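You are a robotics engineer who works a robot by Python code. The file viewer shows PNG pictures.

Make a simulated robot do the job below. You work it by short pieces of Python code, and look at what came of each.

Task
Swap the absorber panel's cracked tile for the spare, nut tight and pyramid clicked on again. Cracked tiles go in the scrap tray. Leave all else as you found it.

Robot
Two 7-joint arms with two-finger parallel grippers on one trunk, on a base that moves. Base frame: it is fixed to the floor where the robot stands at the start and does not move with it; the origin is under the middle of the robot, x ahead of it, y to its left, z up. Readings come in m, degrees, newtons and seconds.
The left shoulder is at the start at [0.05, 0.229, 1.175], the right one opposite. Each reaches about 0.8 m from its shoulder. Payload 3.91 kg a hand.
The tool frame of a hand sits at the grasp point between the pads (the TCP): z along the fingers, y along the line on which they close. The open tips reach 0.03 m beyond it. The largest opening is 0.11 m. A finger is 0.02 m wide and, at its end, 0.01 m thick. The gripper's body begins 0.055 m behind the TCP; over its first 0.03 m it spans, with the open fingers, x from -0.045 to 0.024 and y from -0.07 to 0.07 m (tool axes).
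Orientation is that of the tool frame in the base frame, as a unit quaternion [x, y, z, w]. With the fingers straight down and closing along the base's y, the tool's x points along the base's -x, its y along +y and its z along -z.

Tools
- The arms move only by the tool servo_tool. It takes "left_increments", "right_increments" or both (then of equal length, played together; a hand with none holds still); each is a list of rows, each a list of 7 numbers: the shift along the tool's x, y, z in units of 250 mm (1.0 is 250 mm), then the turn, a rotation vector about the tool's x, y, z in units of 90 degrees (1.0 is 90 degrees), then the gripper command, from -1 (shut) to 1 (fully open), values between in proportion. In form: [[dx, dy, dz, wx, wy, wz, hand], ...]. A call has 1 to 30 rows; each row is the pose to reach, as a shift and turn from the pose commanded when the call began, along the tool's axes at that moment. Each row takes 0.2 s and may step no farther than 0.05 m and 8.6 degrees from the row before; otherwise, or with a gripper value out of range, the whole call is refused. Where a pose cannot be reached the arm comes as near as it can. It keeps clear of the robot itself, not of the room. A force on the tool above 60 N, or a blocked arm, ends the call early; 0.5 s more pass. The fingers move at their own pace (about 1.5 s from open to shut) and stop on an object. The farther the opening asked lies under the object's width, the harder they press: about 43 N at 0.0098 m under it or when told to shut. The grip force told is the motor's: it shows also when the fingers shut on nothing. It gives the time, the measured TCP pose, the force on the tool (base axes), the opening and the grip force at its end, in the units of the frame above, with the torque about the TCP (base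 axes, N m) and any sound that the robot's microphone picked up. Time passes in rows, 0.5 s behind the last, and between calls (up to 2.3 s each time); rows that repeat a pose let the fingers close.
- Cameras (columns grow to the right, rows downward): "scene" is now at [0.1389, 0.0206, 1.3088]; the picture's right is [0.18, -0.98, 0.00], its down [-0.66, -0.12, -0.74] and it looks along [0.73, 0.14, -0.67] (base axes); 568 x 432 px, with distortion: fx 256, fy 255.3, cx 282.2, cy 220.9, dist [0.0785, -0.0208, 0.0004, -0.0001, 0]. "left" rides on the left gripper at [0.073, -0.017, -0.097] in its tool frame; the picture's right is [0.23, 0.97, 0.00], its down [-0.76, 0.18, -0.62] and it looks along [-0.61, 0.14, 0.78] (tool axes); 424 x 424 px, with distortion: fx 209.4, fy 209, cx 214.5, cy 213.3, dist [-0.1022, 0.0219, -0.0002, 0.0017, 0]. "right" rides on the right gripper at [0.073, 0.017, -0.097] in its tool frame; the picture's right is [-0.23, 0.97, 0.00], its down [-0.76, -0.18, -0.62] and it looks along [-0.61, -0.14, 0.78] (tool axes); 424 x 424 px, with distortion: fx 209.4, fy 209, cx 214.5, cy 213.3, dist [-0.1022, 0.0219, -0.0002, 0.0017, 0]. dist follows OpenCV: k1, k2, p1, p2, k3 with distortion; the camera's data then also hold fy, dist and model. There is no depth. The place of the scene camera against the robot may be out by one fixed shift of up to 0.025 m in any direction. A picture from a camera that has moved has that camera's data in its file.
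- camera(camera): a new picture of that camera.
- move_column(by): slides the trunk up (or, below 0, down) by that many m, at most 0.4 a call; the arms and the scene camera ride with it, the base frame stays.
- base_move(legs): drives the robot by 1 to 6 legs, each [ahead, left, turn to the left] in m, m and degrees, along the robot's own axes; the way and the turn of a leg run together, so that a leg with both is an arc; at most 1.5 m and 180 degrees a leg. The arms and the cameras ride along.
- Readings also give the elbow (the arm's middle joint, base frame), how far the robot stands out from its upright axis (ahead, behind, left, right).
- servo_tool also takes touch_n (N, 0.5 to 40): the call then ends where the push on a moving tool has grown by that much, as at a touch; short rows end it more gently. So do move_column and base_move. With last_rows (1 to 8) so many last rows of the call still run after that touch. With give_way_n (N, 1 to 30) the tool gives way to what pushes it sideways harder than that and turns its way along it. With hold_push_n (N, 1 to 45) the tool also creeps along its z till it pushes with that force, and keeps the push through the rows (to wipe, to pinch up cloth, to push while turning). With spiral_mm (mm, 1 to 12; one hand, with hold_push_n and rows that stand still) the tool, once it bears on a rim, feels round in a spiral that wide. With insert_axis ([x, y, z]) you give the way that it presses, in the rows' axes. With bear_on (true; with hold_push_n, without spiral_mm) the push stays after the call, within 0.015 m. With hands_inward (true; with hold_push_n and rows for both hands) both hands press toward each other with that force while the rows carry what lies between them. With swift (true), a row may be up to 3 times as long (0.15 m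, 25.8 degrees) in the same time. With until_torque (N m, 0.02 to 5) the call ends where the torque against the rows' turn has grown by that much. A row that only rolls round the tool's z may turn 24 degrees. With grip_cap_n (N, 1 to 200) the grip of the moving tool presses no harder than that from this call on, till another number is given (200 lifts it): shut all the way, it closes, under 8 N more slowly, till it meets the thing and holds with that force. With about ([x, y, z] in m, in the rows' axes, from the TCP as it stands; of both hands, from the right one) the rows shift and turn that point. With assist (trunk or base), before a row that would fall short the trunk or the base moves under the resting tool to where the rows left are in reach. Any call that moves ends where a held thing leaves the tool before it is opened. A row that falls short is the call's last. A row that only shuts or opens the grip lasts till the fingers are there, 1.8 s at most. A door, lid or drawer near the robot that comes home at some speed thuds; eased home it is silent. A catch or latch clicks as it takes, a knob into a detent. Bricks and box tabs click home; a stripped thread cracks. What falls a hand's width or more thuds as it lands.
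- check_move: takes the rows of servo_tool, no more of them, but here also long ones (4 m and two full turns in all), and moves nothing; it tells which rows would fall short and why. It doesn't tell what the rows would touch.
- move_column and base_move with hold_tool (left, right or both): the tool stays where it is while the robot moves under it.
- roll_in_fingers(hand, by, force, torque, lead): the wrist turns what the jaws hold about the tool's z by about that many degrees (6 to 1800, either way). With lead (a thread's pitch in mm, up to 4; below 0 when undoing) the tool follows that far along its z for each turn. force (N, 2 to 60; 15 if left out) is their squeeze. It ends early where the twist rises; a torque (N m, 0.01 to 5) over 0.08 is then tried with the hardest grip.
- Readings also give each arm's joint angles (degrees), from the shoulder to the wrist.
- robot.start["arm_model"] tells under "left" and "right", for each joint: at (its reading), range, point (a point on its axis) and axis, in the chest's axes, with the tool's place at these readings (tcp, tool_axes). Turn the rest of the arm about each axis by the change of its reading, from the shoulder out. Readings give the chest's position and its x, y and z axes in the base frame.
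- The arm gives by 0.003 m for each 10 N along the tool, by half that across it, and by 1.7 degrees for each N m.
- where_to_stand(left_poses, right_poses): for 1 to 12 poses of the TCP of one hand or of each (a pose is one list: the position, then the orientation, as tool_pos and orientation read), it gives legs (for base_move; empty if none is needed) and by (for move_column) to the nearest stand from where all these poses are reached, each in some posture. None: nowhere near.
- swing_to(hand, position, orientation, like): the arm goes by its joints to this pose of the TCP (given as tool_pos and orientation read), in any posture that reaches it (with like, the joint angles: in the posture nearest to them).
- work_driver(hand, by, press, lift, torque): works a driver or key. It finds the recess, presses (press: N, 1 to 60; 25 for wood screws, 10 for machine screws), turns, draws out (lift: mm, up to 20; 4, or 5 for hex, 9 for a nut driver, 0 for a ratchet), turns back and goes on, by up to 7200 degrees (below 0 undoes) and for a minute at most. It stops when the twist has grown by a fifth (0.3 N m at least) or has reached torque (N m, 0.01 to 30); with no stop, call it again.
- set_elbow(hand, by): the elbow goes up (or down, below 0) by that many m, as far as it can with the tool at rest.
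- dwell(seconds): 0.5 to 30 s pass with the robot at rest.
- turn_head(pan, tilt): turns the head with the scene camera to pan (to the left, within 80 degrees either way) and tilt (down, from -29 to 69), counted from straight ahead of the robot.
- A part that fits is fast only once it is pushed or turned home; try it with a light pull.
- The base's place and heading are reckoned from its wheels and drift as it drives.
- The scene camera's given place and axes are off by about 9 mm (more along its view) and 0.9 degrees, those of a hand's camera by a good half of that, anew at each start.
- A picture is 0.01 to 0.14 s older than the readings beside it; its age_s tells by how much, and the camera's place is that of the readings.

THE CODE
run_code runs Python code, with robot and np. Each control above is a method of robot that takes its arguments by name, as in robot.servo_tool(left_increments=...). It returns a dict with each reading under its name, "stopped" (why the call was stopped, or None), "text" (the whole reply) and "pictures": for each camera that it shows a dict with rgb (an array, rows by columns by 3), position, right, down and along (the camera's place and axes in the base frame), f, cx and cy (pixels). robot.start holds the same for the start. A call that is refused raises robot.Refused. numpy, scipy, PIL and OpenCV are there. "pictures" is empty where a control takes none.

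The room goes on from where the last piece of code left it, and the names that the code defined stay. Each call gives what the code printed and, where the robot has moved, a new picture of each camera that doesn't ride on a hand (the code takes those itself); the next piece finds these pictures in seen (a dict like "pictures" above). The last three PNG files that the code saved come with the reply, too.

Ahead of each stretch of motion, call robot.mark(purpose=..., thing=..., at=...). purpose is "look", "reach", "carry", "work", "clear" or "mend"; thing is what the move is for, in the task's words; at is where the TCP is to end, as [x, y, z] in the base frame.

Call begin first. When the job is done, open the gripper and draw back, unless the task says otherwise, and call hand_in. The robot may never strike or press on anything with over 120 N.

Request:
begin()

```text
The code runs in /workdir/runs/start0.
clock: 0.0
left_tool_pos: [0.4087, 0.3022, 1.1317]
left_orientation: [0.0, 1.0, 0.0, 0.0]
left_force: [-0.2, 0.2, 0.1]
left_torque: [0.05, -0.03, 0.03]
left_opening: 0.11
left_finger_force: 0.2
left_joint angles: [92.7, 61.1, -65.4, 107.1, 99.8, -115.2, 48.5]
left_elbow: [0.2179, 0.492, 1.1888]
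right_tool_pos: [0.4151, -0.0353, 1.1382]
right_orientation: [0.0, 1.0, 0.0, 0.0]
right_force: [-0.2, 0.6, 0.4]
right_torque: [0.02, 0.0, -0.01]
right_opening: 0.1099
right_finger_force: 0.1
right_joint angles: [95.3, 17.4, -68.2, 95.3, -82.3, 112.7, -99.6]
right_elbow: [0.3478, -0.3026, 1.2089]
trunk travel left (down, up): [-0.395, 0.108]
robot x, y, heading: [-0.0014, -0.0015, -0.2]
stands out: [0.46, 0.295, 0.561, 0.368]
chest position: [-0.0008, -0.0004, 1.1739]
chest axes: [[1.0, 0.0, 0.0], [0.0, 1.0, 0.0], [0.0, 0.0, 1.0]]
head pan, tilt: [10.6, 42.1]
at 0 s; pictures: scene
```

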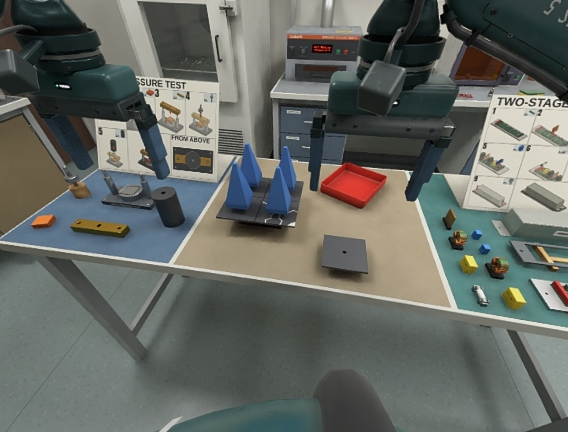

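```python
from PIL import Image
import cv2, json
print(robot.start.keys())
print(robot.start['text'])
print(robot.start['arm_model'])
P={}
for c in ['scene','left','right']:
    r=robot.camera(camera=c)
    p=r['pictures'][c]; P[c]=p
    print(c,{k:v for k,v in p.items() if k!='rgb'})
Image.fromarray(P['scene']['rgb']).crop((190,120,420,300)).resize((1380,1080),Image.LANCZOS).save('s.png')
Image.fromarray(P['left']['rgb']).resize((1060,1060),Image.LANCZOS).save('l.png')
Image.fromarray(P['right']['rgb']).resize((1060,1060),Image.LANCZOS).save('r.png')
```

```text
dict_keys(['stopped', 'text', 'clock', 'left_tool_pos', 'left_orientation', 'left_force', 'left_torque', 'left_opening', 'left_finger_force', 'left_joint angles', 'left_elbow', 'right_tool_pos', 'right_orientation', 'right_force', 'right_torque', 'right_opening', 'right_finger_force', 'right_joint angles', 'right_elbow', 'trunk travel left (down, up)', 'robot x, y, heading', 'stands out', 'chest position', 'chest axes', 'head pan, tilt', 'pictures', 'arm_model'])
clock: 0.0
left_tool_pos: [0.4087, 0.3022, 1.1317]
left_orientation: [0.0, 1.0, 0.0, 0.0]
left_force: [-0.2, 0.2, 0.1]
left_torque: [0.05, -0.03, 0.03]
left_opening: 0.11
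left_finger_force: 0.2
left_joint angles: [92.7, 61.1, -65.4, 107.1, 99.8, -115.2, 48.5]
left_elbow: [0.2179, 0.492, 1.1888]
right_tool_pos: [0.4151, -0.0353, 1.1382]
right_orientation: [0.0, 1.0, 0.0, 0.0]
right_force: [-0.2, 0.6, 0.4]
right_torque: [0.02, 0.0, -0.01]
right_opening: 0.1099
right_finger_force: 0.1
right_joint angles: [95.3, 17.4, -68.2, 95.3, -82.3, 112.7, -99.6]
right_elbow: [0.3478, -0.3026, 1.2089]
trunk travel left (down, up): [-0.395, 0.108]
robot x, y, heading: [-0.0014, -0.0015, -0.2]
stands out: [0.46, 0.295, 0.561, 0.368]
chest position: [-0.0008, -0.0004, 1.1739]
chest axes: [[1.0, 0.0, 0.0], [0.0, 1.0, 0.0], [0.0, 0.0, 1.0]]
head pan, tilt: [10.6, 42.1]
{'left': {'at': [92.66, 61.07, -65.45, 107.06, 99.83, -115.17, 48.52], 'range': [[-66.0, 170.0], [-23.0, 147.0], [-147.0, 147.0], [2.0, 144.0], [-164.0, 164.0], [-115.0, 115.0], [-172.0, 172.0]], 'point': [[0.05, 0.1646, 0.0], [0.05, 0.229, 0.0], [0.0949, 0.3104, 0.0021], [0.2153, 0.4915, 0.016], [0.2867, 0.4406, 0.0599], [0.4091, 0.3024, 0.1467], [0.4091, 0.3024, 0.0917]], 'axis': [[0.0, -1.0, 0.0], [-0.0464, 0.0, 0.9989], [-0.4833, -0.8752, -0.0225], [0.4054, -0.201, -0.8917], [-0.6, 0.6774, -0.4255], [-0.7487, -0.6629, 0.0004], [0.0001, 0.0005, 1.0]], 'slides': [False, False, False, False, False, False, False], 'tcp': [0.4091, 0.3023, -0.0433], 'tool_axes': [[-1.0, -0.0007, 0.0001], [-0.0007, 1.0, -0.0005], [-0.0001, -0.0005, -1.0]]}, 'right': {'at': [95.29, 17.41, -68.24, 95.31, -82.3, 112.66, -99.59], 'range': [[-66.0, 170.0], [-23.0, 147.0], [-147.0, 147.0], [2.0, 144.0], [-164.0, 164.0], [-115.0, 115.0], [-172.0, 172.0]], 'point': [[0.05, -0.1646, 0.0], [0.05, -0.229, 0.0], [0.1384, -0.2568, 0.0082], [0.3494, -0.304, 0.0352], [0.3835, -0.221, 0.0746], [0.4148, -0.0353, 0.1531], [0.4149,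 -0.0353, 0.0981]], 'axis': [[0.0, -1.0, 0.0], [0.0922, 0.0, -0.9957], [0.9501, -0.2992, 0.088], [-0.1961, -0.3537, 0.9146], [0.1536, 0.9101, 0.3849], [-0.986, 0.1666, -0.0005], [0.0004, -0.0004, -1.0]], 'slides': [False, False, False, False, False, False, False], 'tcp': [0.4149, -0.0354, -0.0369], 'tool_axes': [[-1.0, -0.0001, -0.0004], [-0.0001, 1.0, -0.0004], [0.0004, -0.0004, -1.0]]}}
scene {'position': array([0.1389, 0.0206, 1.3088]), 'right': array([ 0.1847, -0.9828,  0.    ]), 'down': array([-0.6592, -0.1239, -0.7417]), 'along': array([ 0.7289,  0.137 , -0.6707]), 'f': 256.0, 'cx': 282.2, 'cy': 220.9, 'fy': 255.3, 'dist': array([ 0.0785, -0.0208,  0.0004, -0.0001,  0.    ]), 'model': 'radial', 'age_s': 0.024}
left {'position': array([0.3354, 0.2852, 1.2278]), 'right': array([-2.280e-01,  9.737e-01,  5.000e-04]), 'down': array([0.7617, 0.1781, 0.623 ]), 'along': array([ 0.6065,  0.1424, -0.7822]), 'f': 209.4, 'cx': 214.5, 'cy': 213.3, 'fy': 209.0, 'dist': array([-0.1022,  0.0219, -0.0002,  0.0017,  0.    ]), 'model': 'radial', 'age_s': 0.035}
right {'position': array([ 0.3425, -0.019 ,  1.2332]), 'right': array([ 2.285e-01,  9.736e-01, -5.000e-04]), 'down': array([ 0.7612, -0.1784,  0.6236]), 'along': array([ 0.6069, -0.143 , -0.7817]), 'f': 209.4, 'cx': 214.5, 'cy': 213.3, 'fy': 209.0, 'dist': array([-0.1022,  0.0219, -0.0002,  0.0017,  0.    ]), 'model': 'radial', 'age_s': 0.038}
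at 0 s; pictures: s.png, l.png, r.png
```

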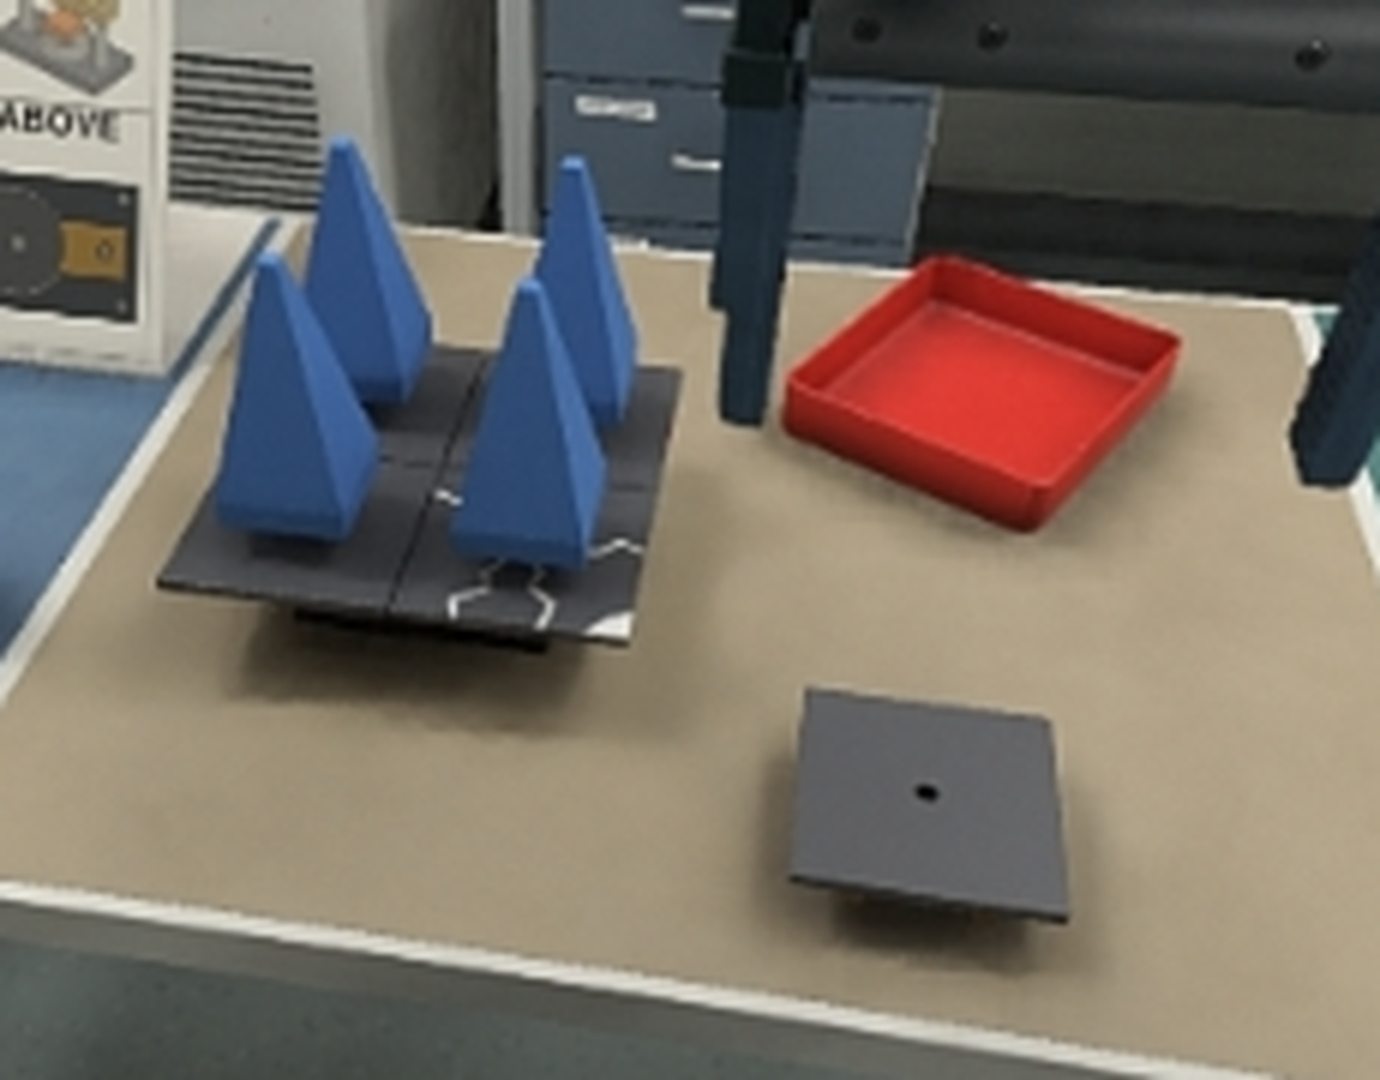

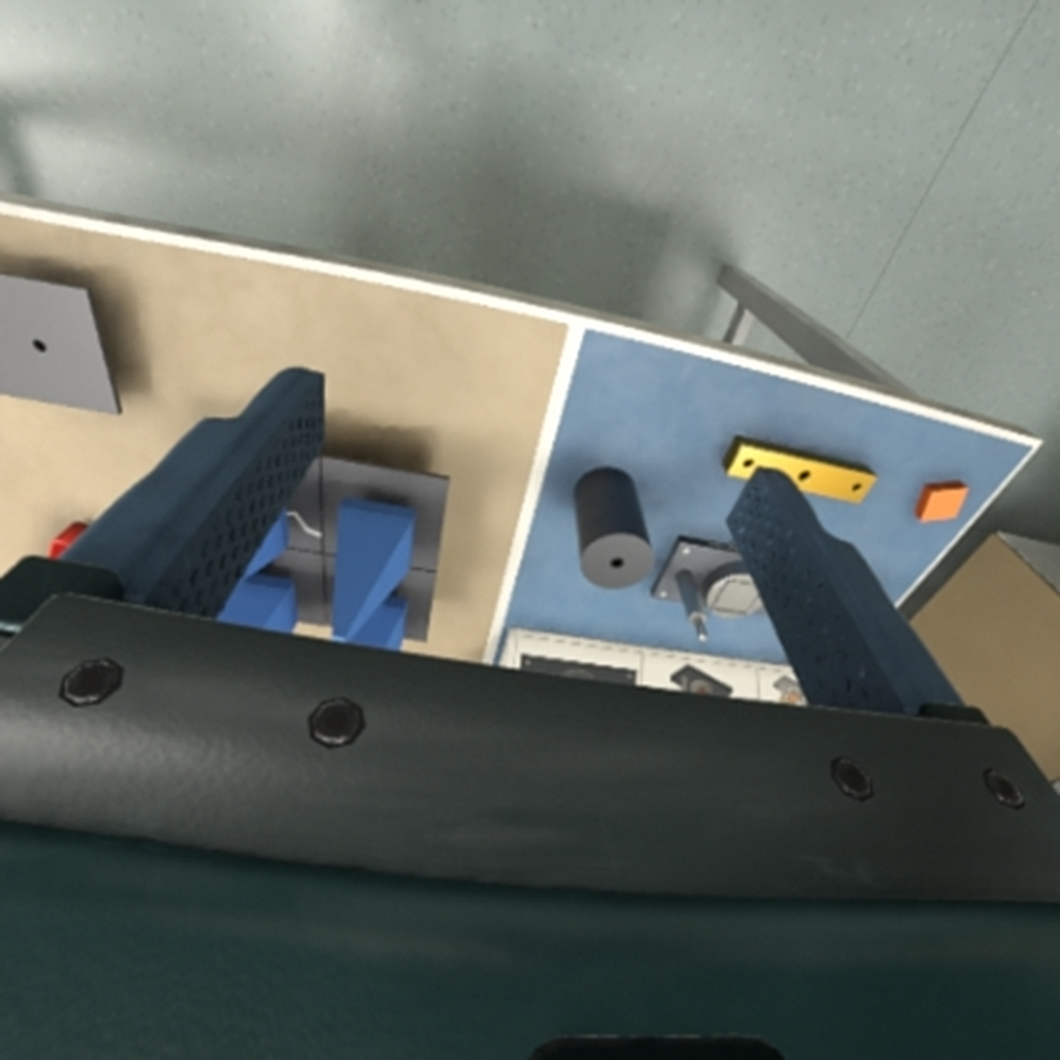

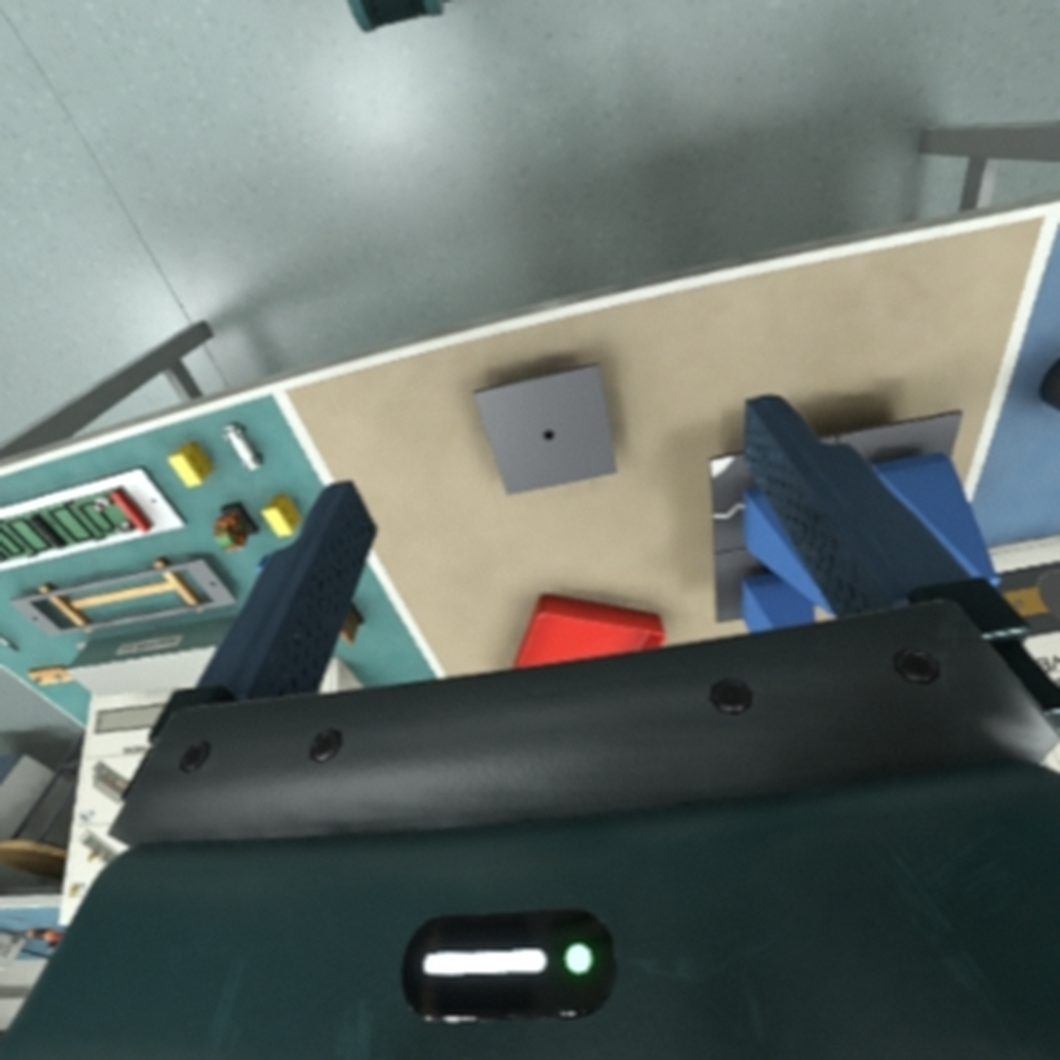

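```python
from scipy.spatial.transform import Rotation as Rot
from scipy.optimize import least_squares
np.set_printoptions(precision=4,suppress=True,linewidth=160)
def Kof(p): return np.array([[p['f'],0,p['cx']],[0,p.get('fy',p['f']),p['cy']],[0,0,1.]])
def Rof(p): return np.array([p['right'],p['down'],p['along']],float).T
def ray(p,uv):
    n=cv2.undistortPointsIter(np.array([[uv]],float),Kof(p),np.array(p['dist'],float),None,None,(3,100,1e-10))[0,0]
    d=Rof(p)@np.array([n[0],n[1],1]); return np.array(p['position'],float),d/np.linalg.norm(d)
def proj(p,X):
    X=np.atleast_2d(np.array(X,float)); c=(X-np.array(p['position']))@Rof(p)
    return cv2.projectPoints(c,np.zeros(3),np.zeros(3),Kof(p),np.array(p['dist'],float))[0][:,0]
def onz(p,uv,z):
    o,d=ray(p,uv); return o+d*(z-o[2])/d[2]
def tri(obs):
    A=np.zeros((3,3));b=np.zeros(3)
    for p,uv in obs:
        o,d=ray(p,uv);M=np.eye(3)-np.outer(d,d);A+=M;b+=M@o
    X=np.linalg.solve(A,b)
    return X,[np.round(proj(p,X)[0]-uv,1).tolist() for p,uv in obs]
def crop(p,box,s,name,grid=0):
    im=Image.fromarray(p['rgb']).crop(box).resize(((box[2]-box[0])*s,(box[3]-box[1])*s),Image.BICUBIC)
    im.save(name); return im
S=lambda x,y:(190+(x+.5)/6-.5,120+(y+.5)/6-.5)
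H=lambda x,y:((x+.5)/2.5-.5,(y+.5)/2.5-.5)
s,l,r_=P['scene'],P['left'],P['right']
print('spare hole',tri([(s,S(926,792)),(l,H(40,345)),(r_,H(548,435))]))
print('spare hole LR',tri([(l,H(40,345)),(r_,H(548,435))]))
print('spare NL',tri([(s,S(791,876)),(l,H(87,288)),(r_,H(598,365))]))
print('spare FL',tri([(s,S(806,688)),(l,H(119,413)),(r_,H(616,472))]))
print('spare NR',tri([(s,S(1068,915)),(r_,H(474,392))]))
print('spare FR',tri([(s,S(1051,718)),(r_,H(508,494))]))
print('panel NR',tri([(s,S(629,637)),(r_,H(711,459))]))
print('panel NL',tri([(s,S(157,579)),(r_,H(960,412)),(l,H(448,477))]))
print('panel FR',tri([(s,S(682,369)),(r_,H(717,621))]))
print('panel Nmid',tri([(s,S(387,607)),(l,H(323,457))]))
print('tray near',tri([(s,S(1037,487)),(r_,H(543,597))]))
print('tape corner',tri([(s,(172.5,264)),(r_,H(1053,210)),(l,H(577,322))]))
print('tape corner R',tri([(s,(453.5,309)),(r_,H(277,388))]))
print('pyr NL tip',tri([(s,S(269,256)),(r_,H(996,579)),(l,H(338,640))]))
crop(s,(205,135,315,240),12,'s.png')
crop(s,(305,225,385,290),14,'s2.png')
Image.fromarray(s['rgb']).resize((568*3,432*3),Image.LANCZOS).save('s3.png')
```

```text
spare hole (array([ 0.528 , -0.048 ,  0.8745]), [[1.7, 3.0], [-2.0, 3.2], [3.1, -0.9]])
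spare hole LR (array([ 0.5314, -0.0554,  0.8616]), [[-0.1, 1.8], [-0.4, -1.7]])
spare NL (array([ 0.4816, -0.002 ,  0.8718]), [[1.5, 3.3], [-2.0, 4.4], [3.2, -1.8]])
spare FL (array([ 0.5762, -0.0018,  0.8709]), [[1.6, 3.1], [-1.7, 2.9], [3.1, -0.4]])
spare NR (array([ 0.4752, -0.0912,  0.8919]), [[2.1, 0.2], [2.1, -0.5]])
spare FR (array([ 0.5576, -0.0886,  0.9002]), [[1.9, 0.2], [2.0, -0.4]])
panel NR (array([0.5598, 0.0659, 0.9073]), [[2.4, 1.6], [3.6, 0.8]])
panel NL (array([0.5723, 0.2656, 0.8845]), [[1.2, 4.3], [4.4, -0.2], [-1.7, 4.0]])
panel FR (array([0.7417, 0.0683, 0.9079]), [[2.1, 1.9], [3.2, 1.5]])
panel Nmid (array([0.5637, 0.1717, 0.8985]), [[-1.5, 2.5], [-2.1, 3.1]])
tray near (array([ 0.6076, -0.0726,  0.9663]), [[2.1, 0.2], [2.3, -0.4]])
tape corner (array([0.4506, 0.3352, 0.8332]), [[-1.4, 4.6], [5.0, -1.5], [-4.1, 5.1]])
tape corner R (array([ 0.4455, -0.2443,  0.8629]), [[1.6, -0.2], [1.1, -0.6]])
pyr NL tip (array([0.621 , 0.2184, 1.0132]), [[0.7, 3.8], [3.2, 2.5], [-0.8, 2.0]])
at 0 s; pictures: s.png, s2.png, s3.png
```

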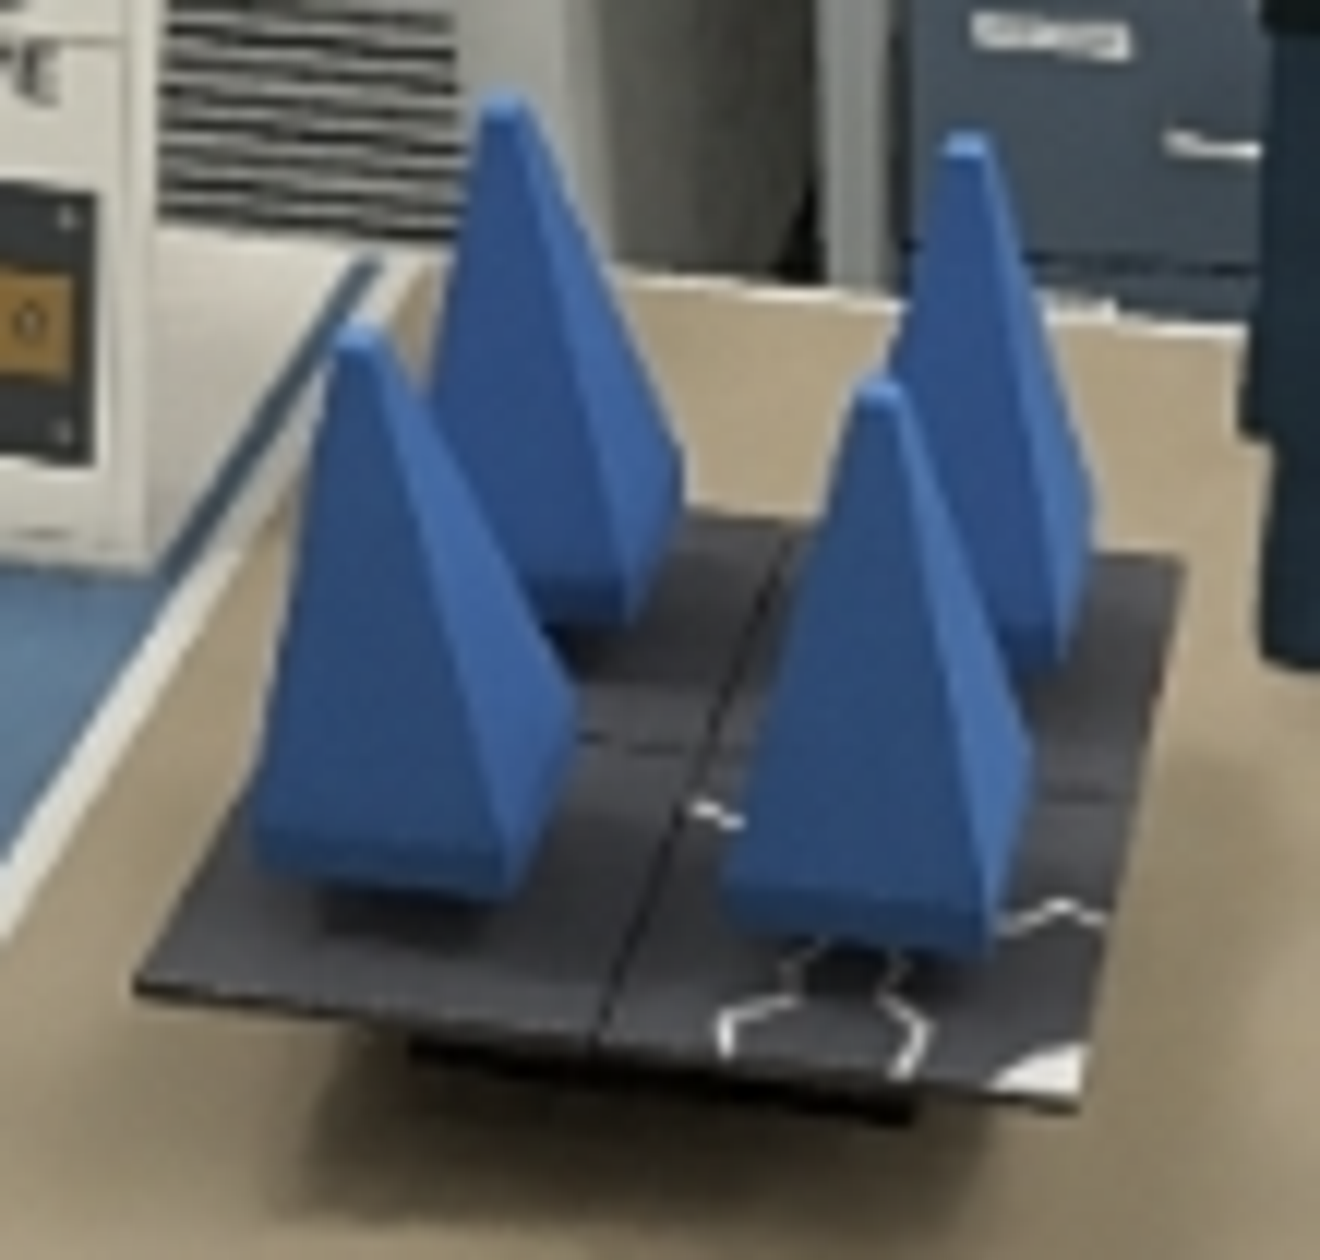

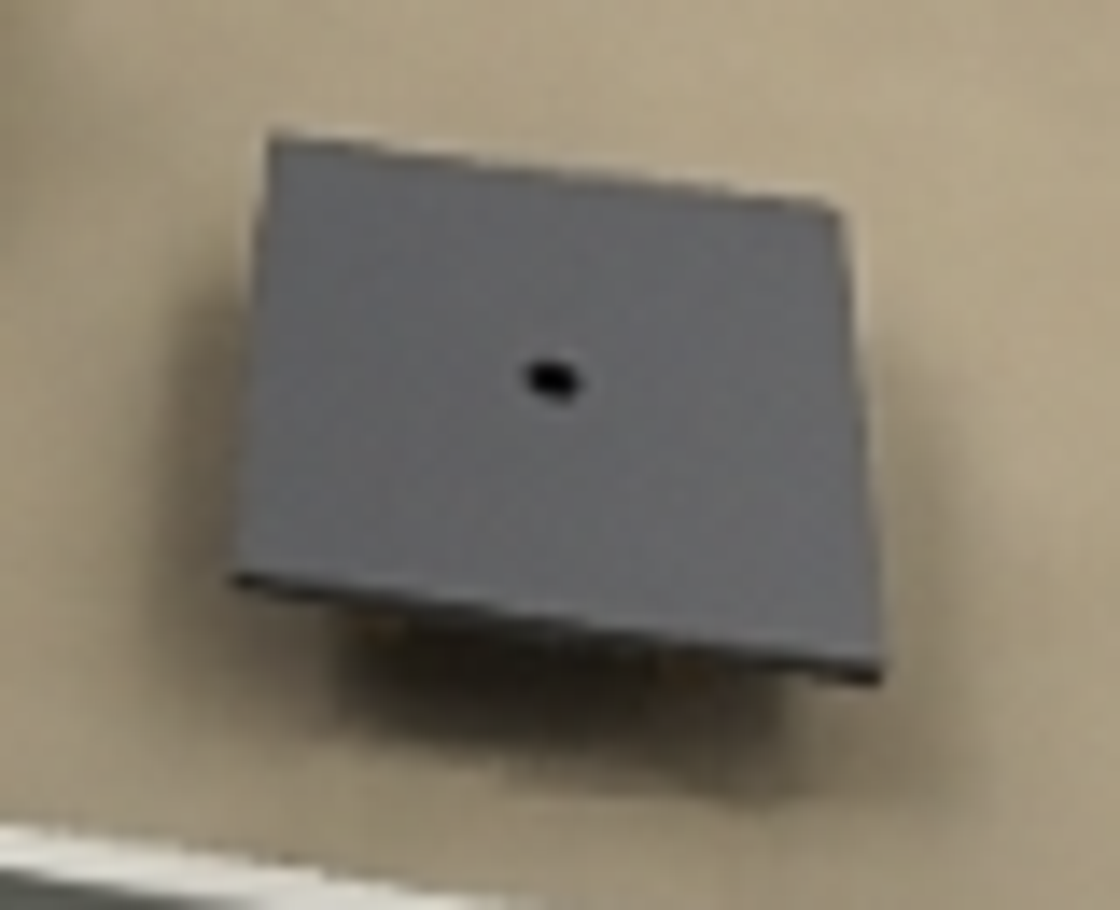

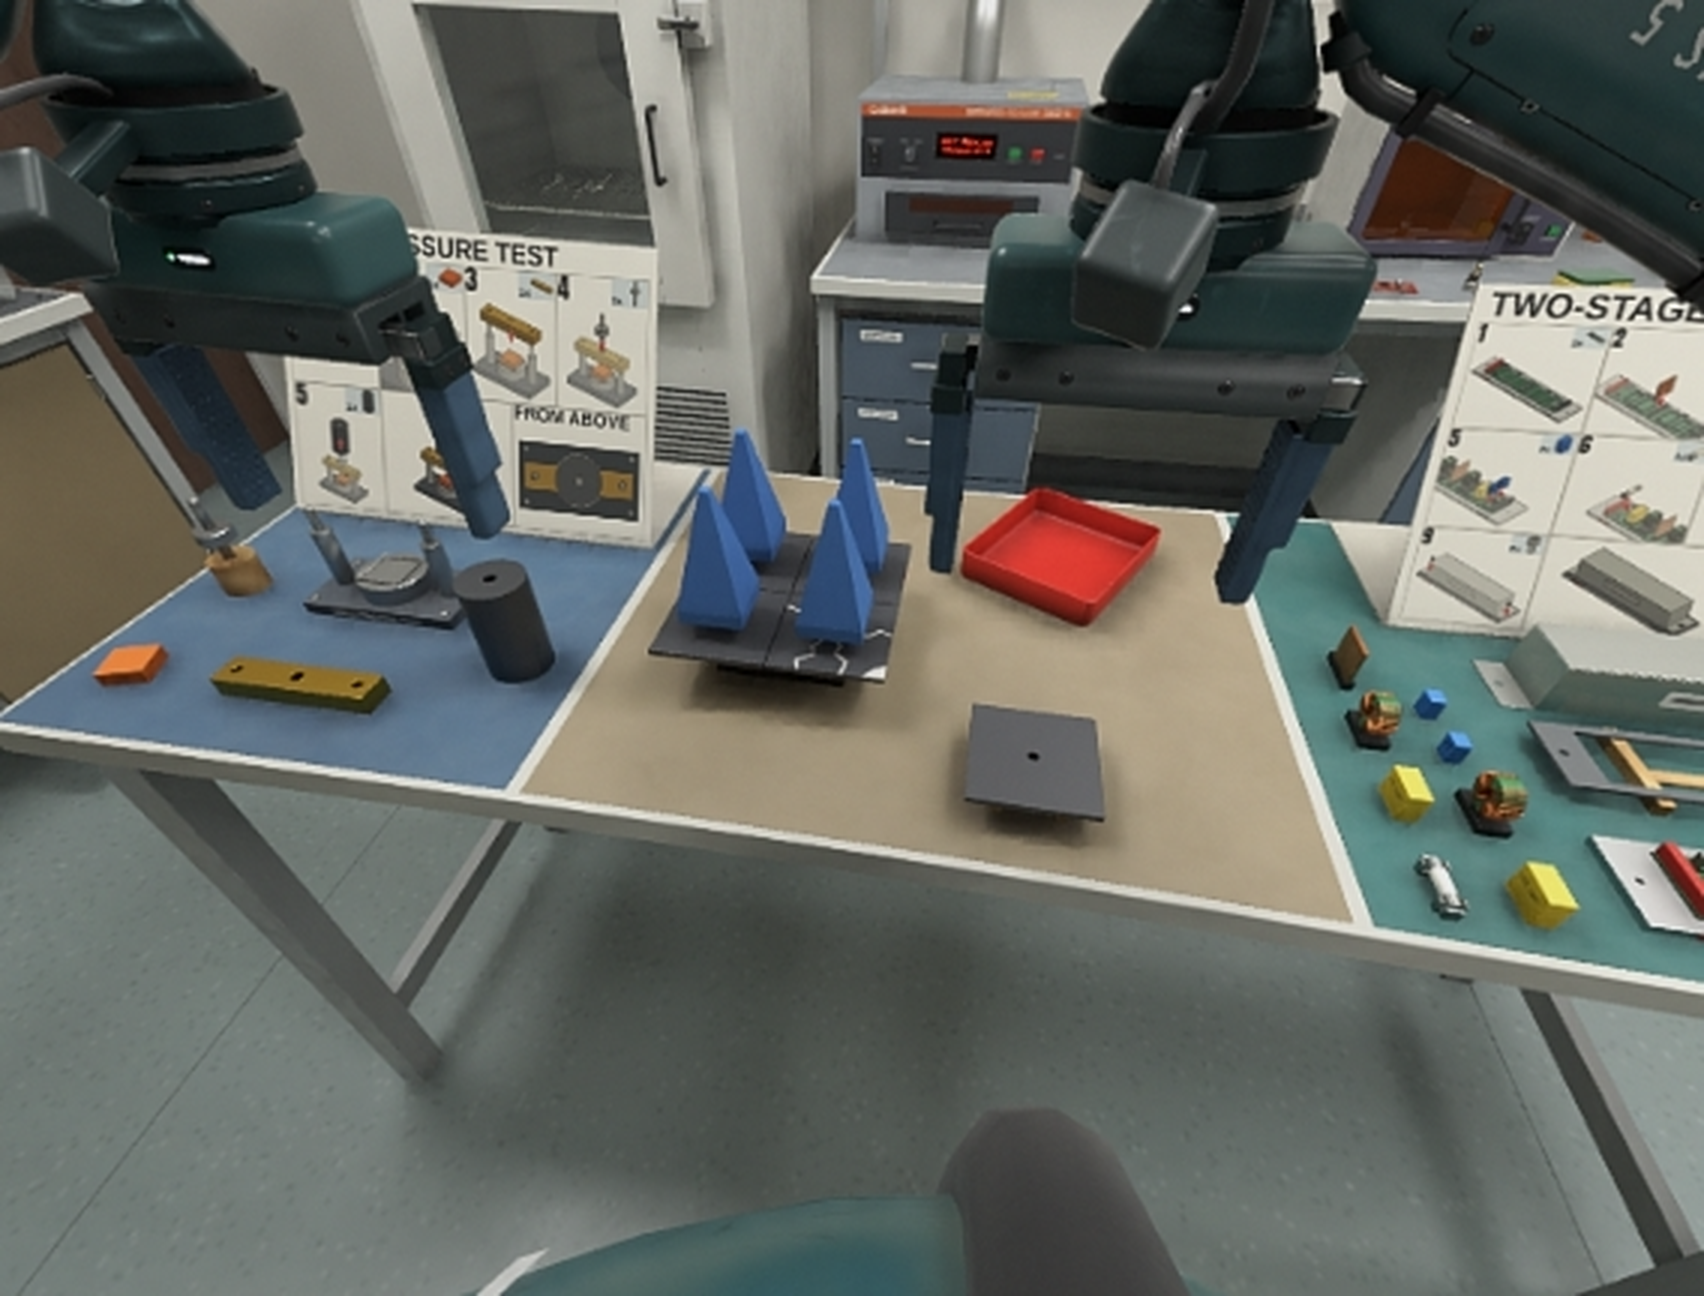

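```python
from PIL import ImageDraw
def crop(p,box,s,name,pts=None,gamma=1.0,tick=10,lines=None):
    a=p['rgb'] if isinstance(p,dict) else p
    if gamma!=1.0: a=(255*(np.clip(a,0,255)/255.)**gamma)
    a=np.clip(a,0,255).astype(np.uint8)
    im=Image.fromarray(a).crop(box).resize(((box[2]-box[0])*s,(box[3]-box[1])*s),Image.BICUBIC)
    d=ImageDraw.Draw(im)
    T=lambda u,v:((u-box[0]+.5)*s-.5,(v-box[1]+.5)*s-.5)
    if tick:
        for u in range((box[0]//tick+1)*tick,box[2],tick):
            x=T(u,0)[0]; d.line([(x,0),(x,8)],fill=(255,255,0)); d.text((x+2,8),str(u),fill=(255,255,0))
        for v in range((box[1]//tick+1)*tick,box[3],tick):
            y=T(0,v)[1]; d.line([(0,y),(8,y)],fill=(255,255,0)); d.text((10,y-5),str(v),fill=(255,255,0))
    if pts is not None:
        for u,v in pts:
            x,y=T(u,v); d.line([(x-5,y),(x+5,y)],fill=(255,0,0)); d.line([(x,y-5),(x,y+5)],fill=(255,0,0))
    if lines is not None:
        for L in lines: d.line([T(*q) for q in L],fill=(0,255,0))
    if name: im.save(name)
    return im
def avgpic(c,n=6):
    ps=[robot.camera(camera=c)['pictures'][c] for i in range(n)]
    p=dict(ps[-1]); p['rgb']=np.mean([q['rgb'].astype(float) for q in ps],0); return p
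A0={c:avgpic(c,8) for c in ['scene','left','right']}
print(np.abs(A0['scene']['rgb']-P['scene']['rgb']).mean())
crop(A0['right'],(100,70,424,270),5,'r.png',gamma=.8)
crop(A0['left'],(0,70,300,280),5,'l.png',gamma=.8)
crop(A0['scene'],(140,130,470,330),5,'s.png',gamma=.7)
```

```text
0.6469291006455399
at 0 s; pictures: r.png, l.png, s.png
```

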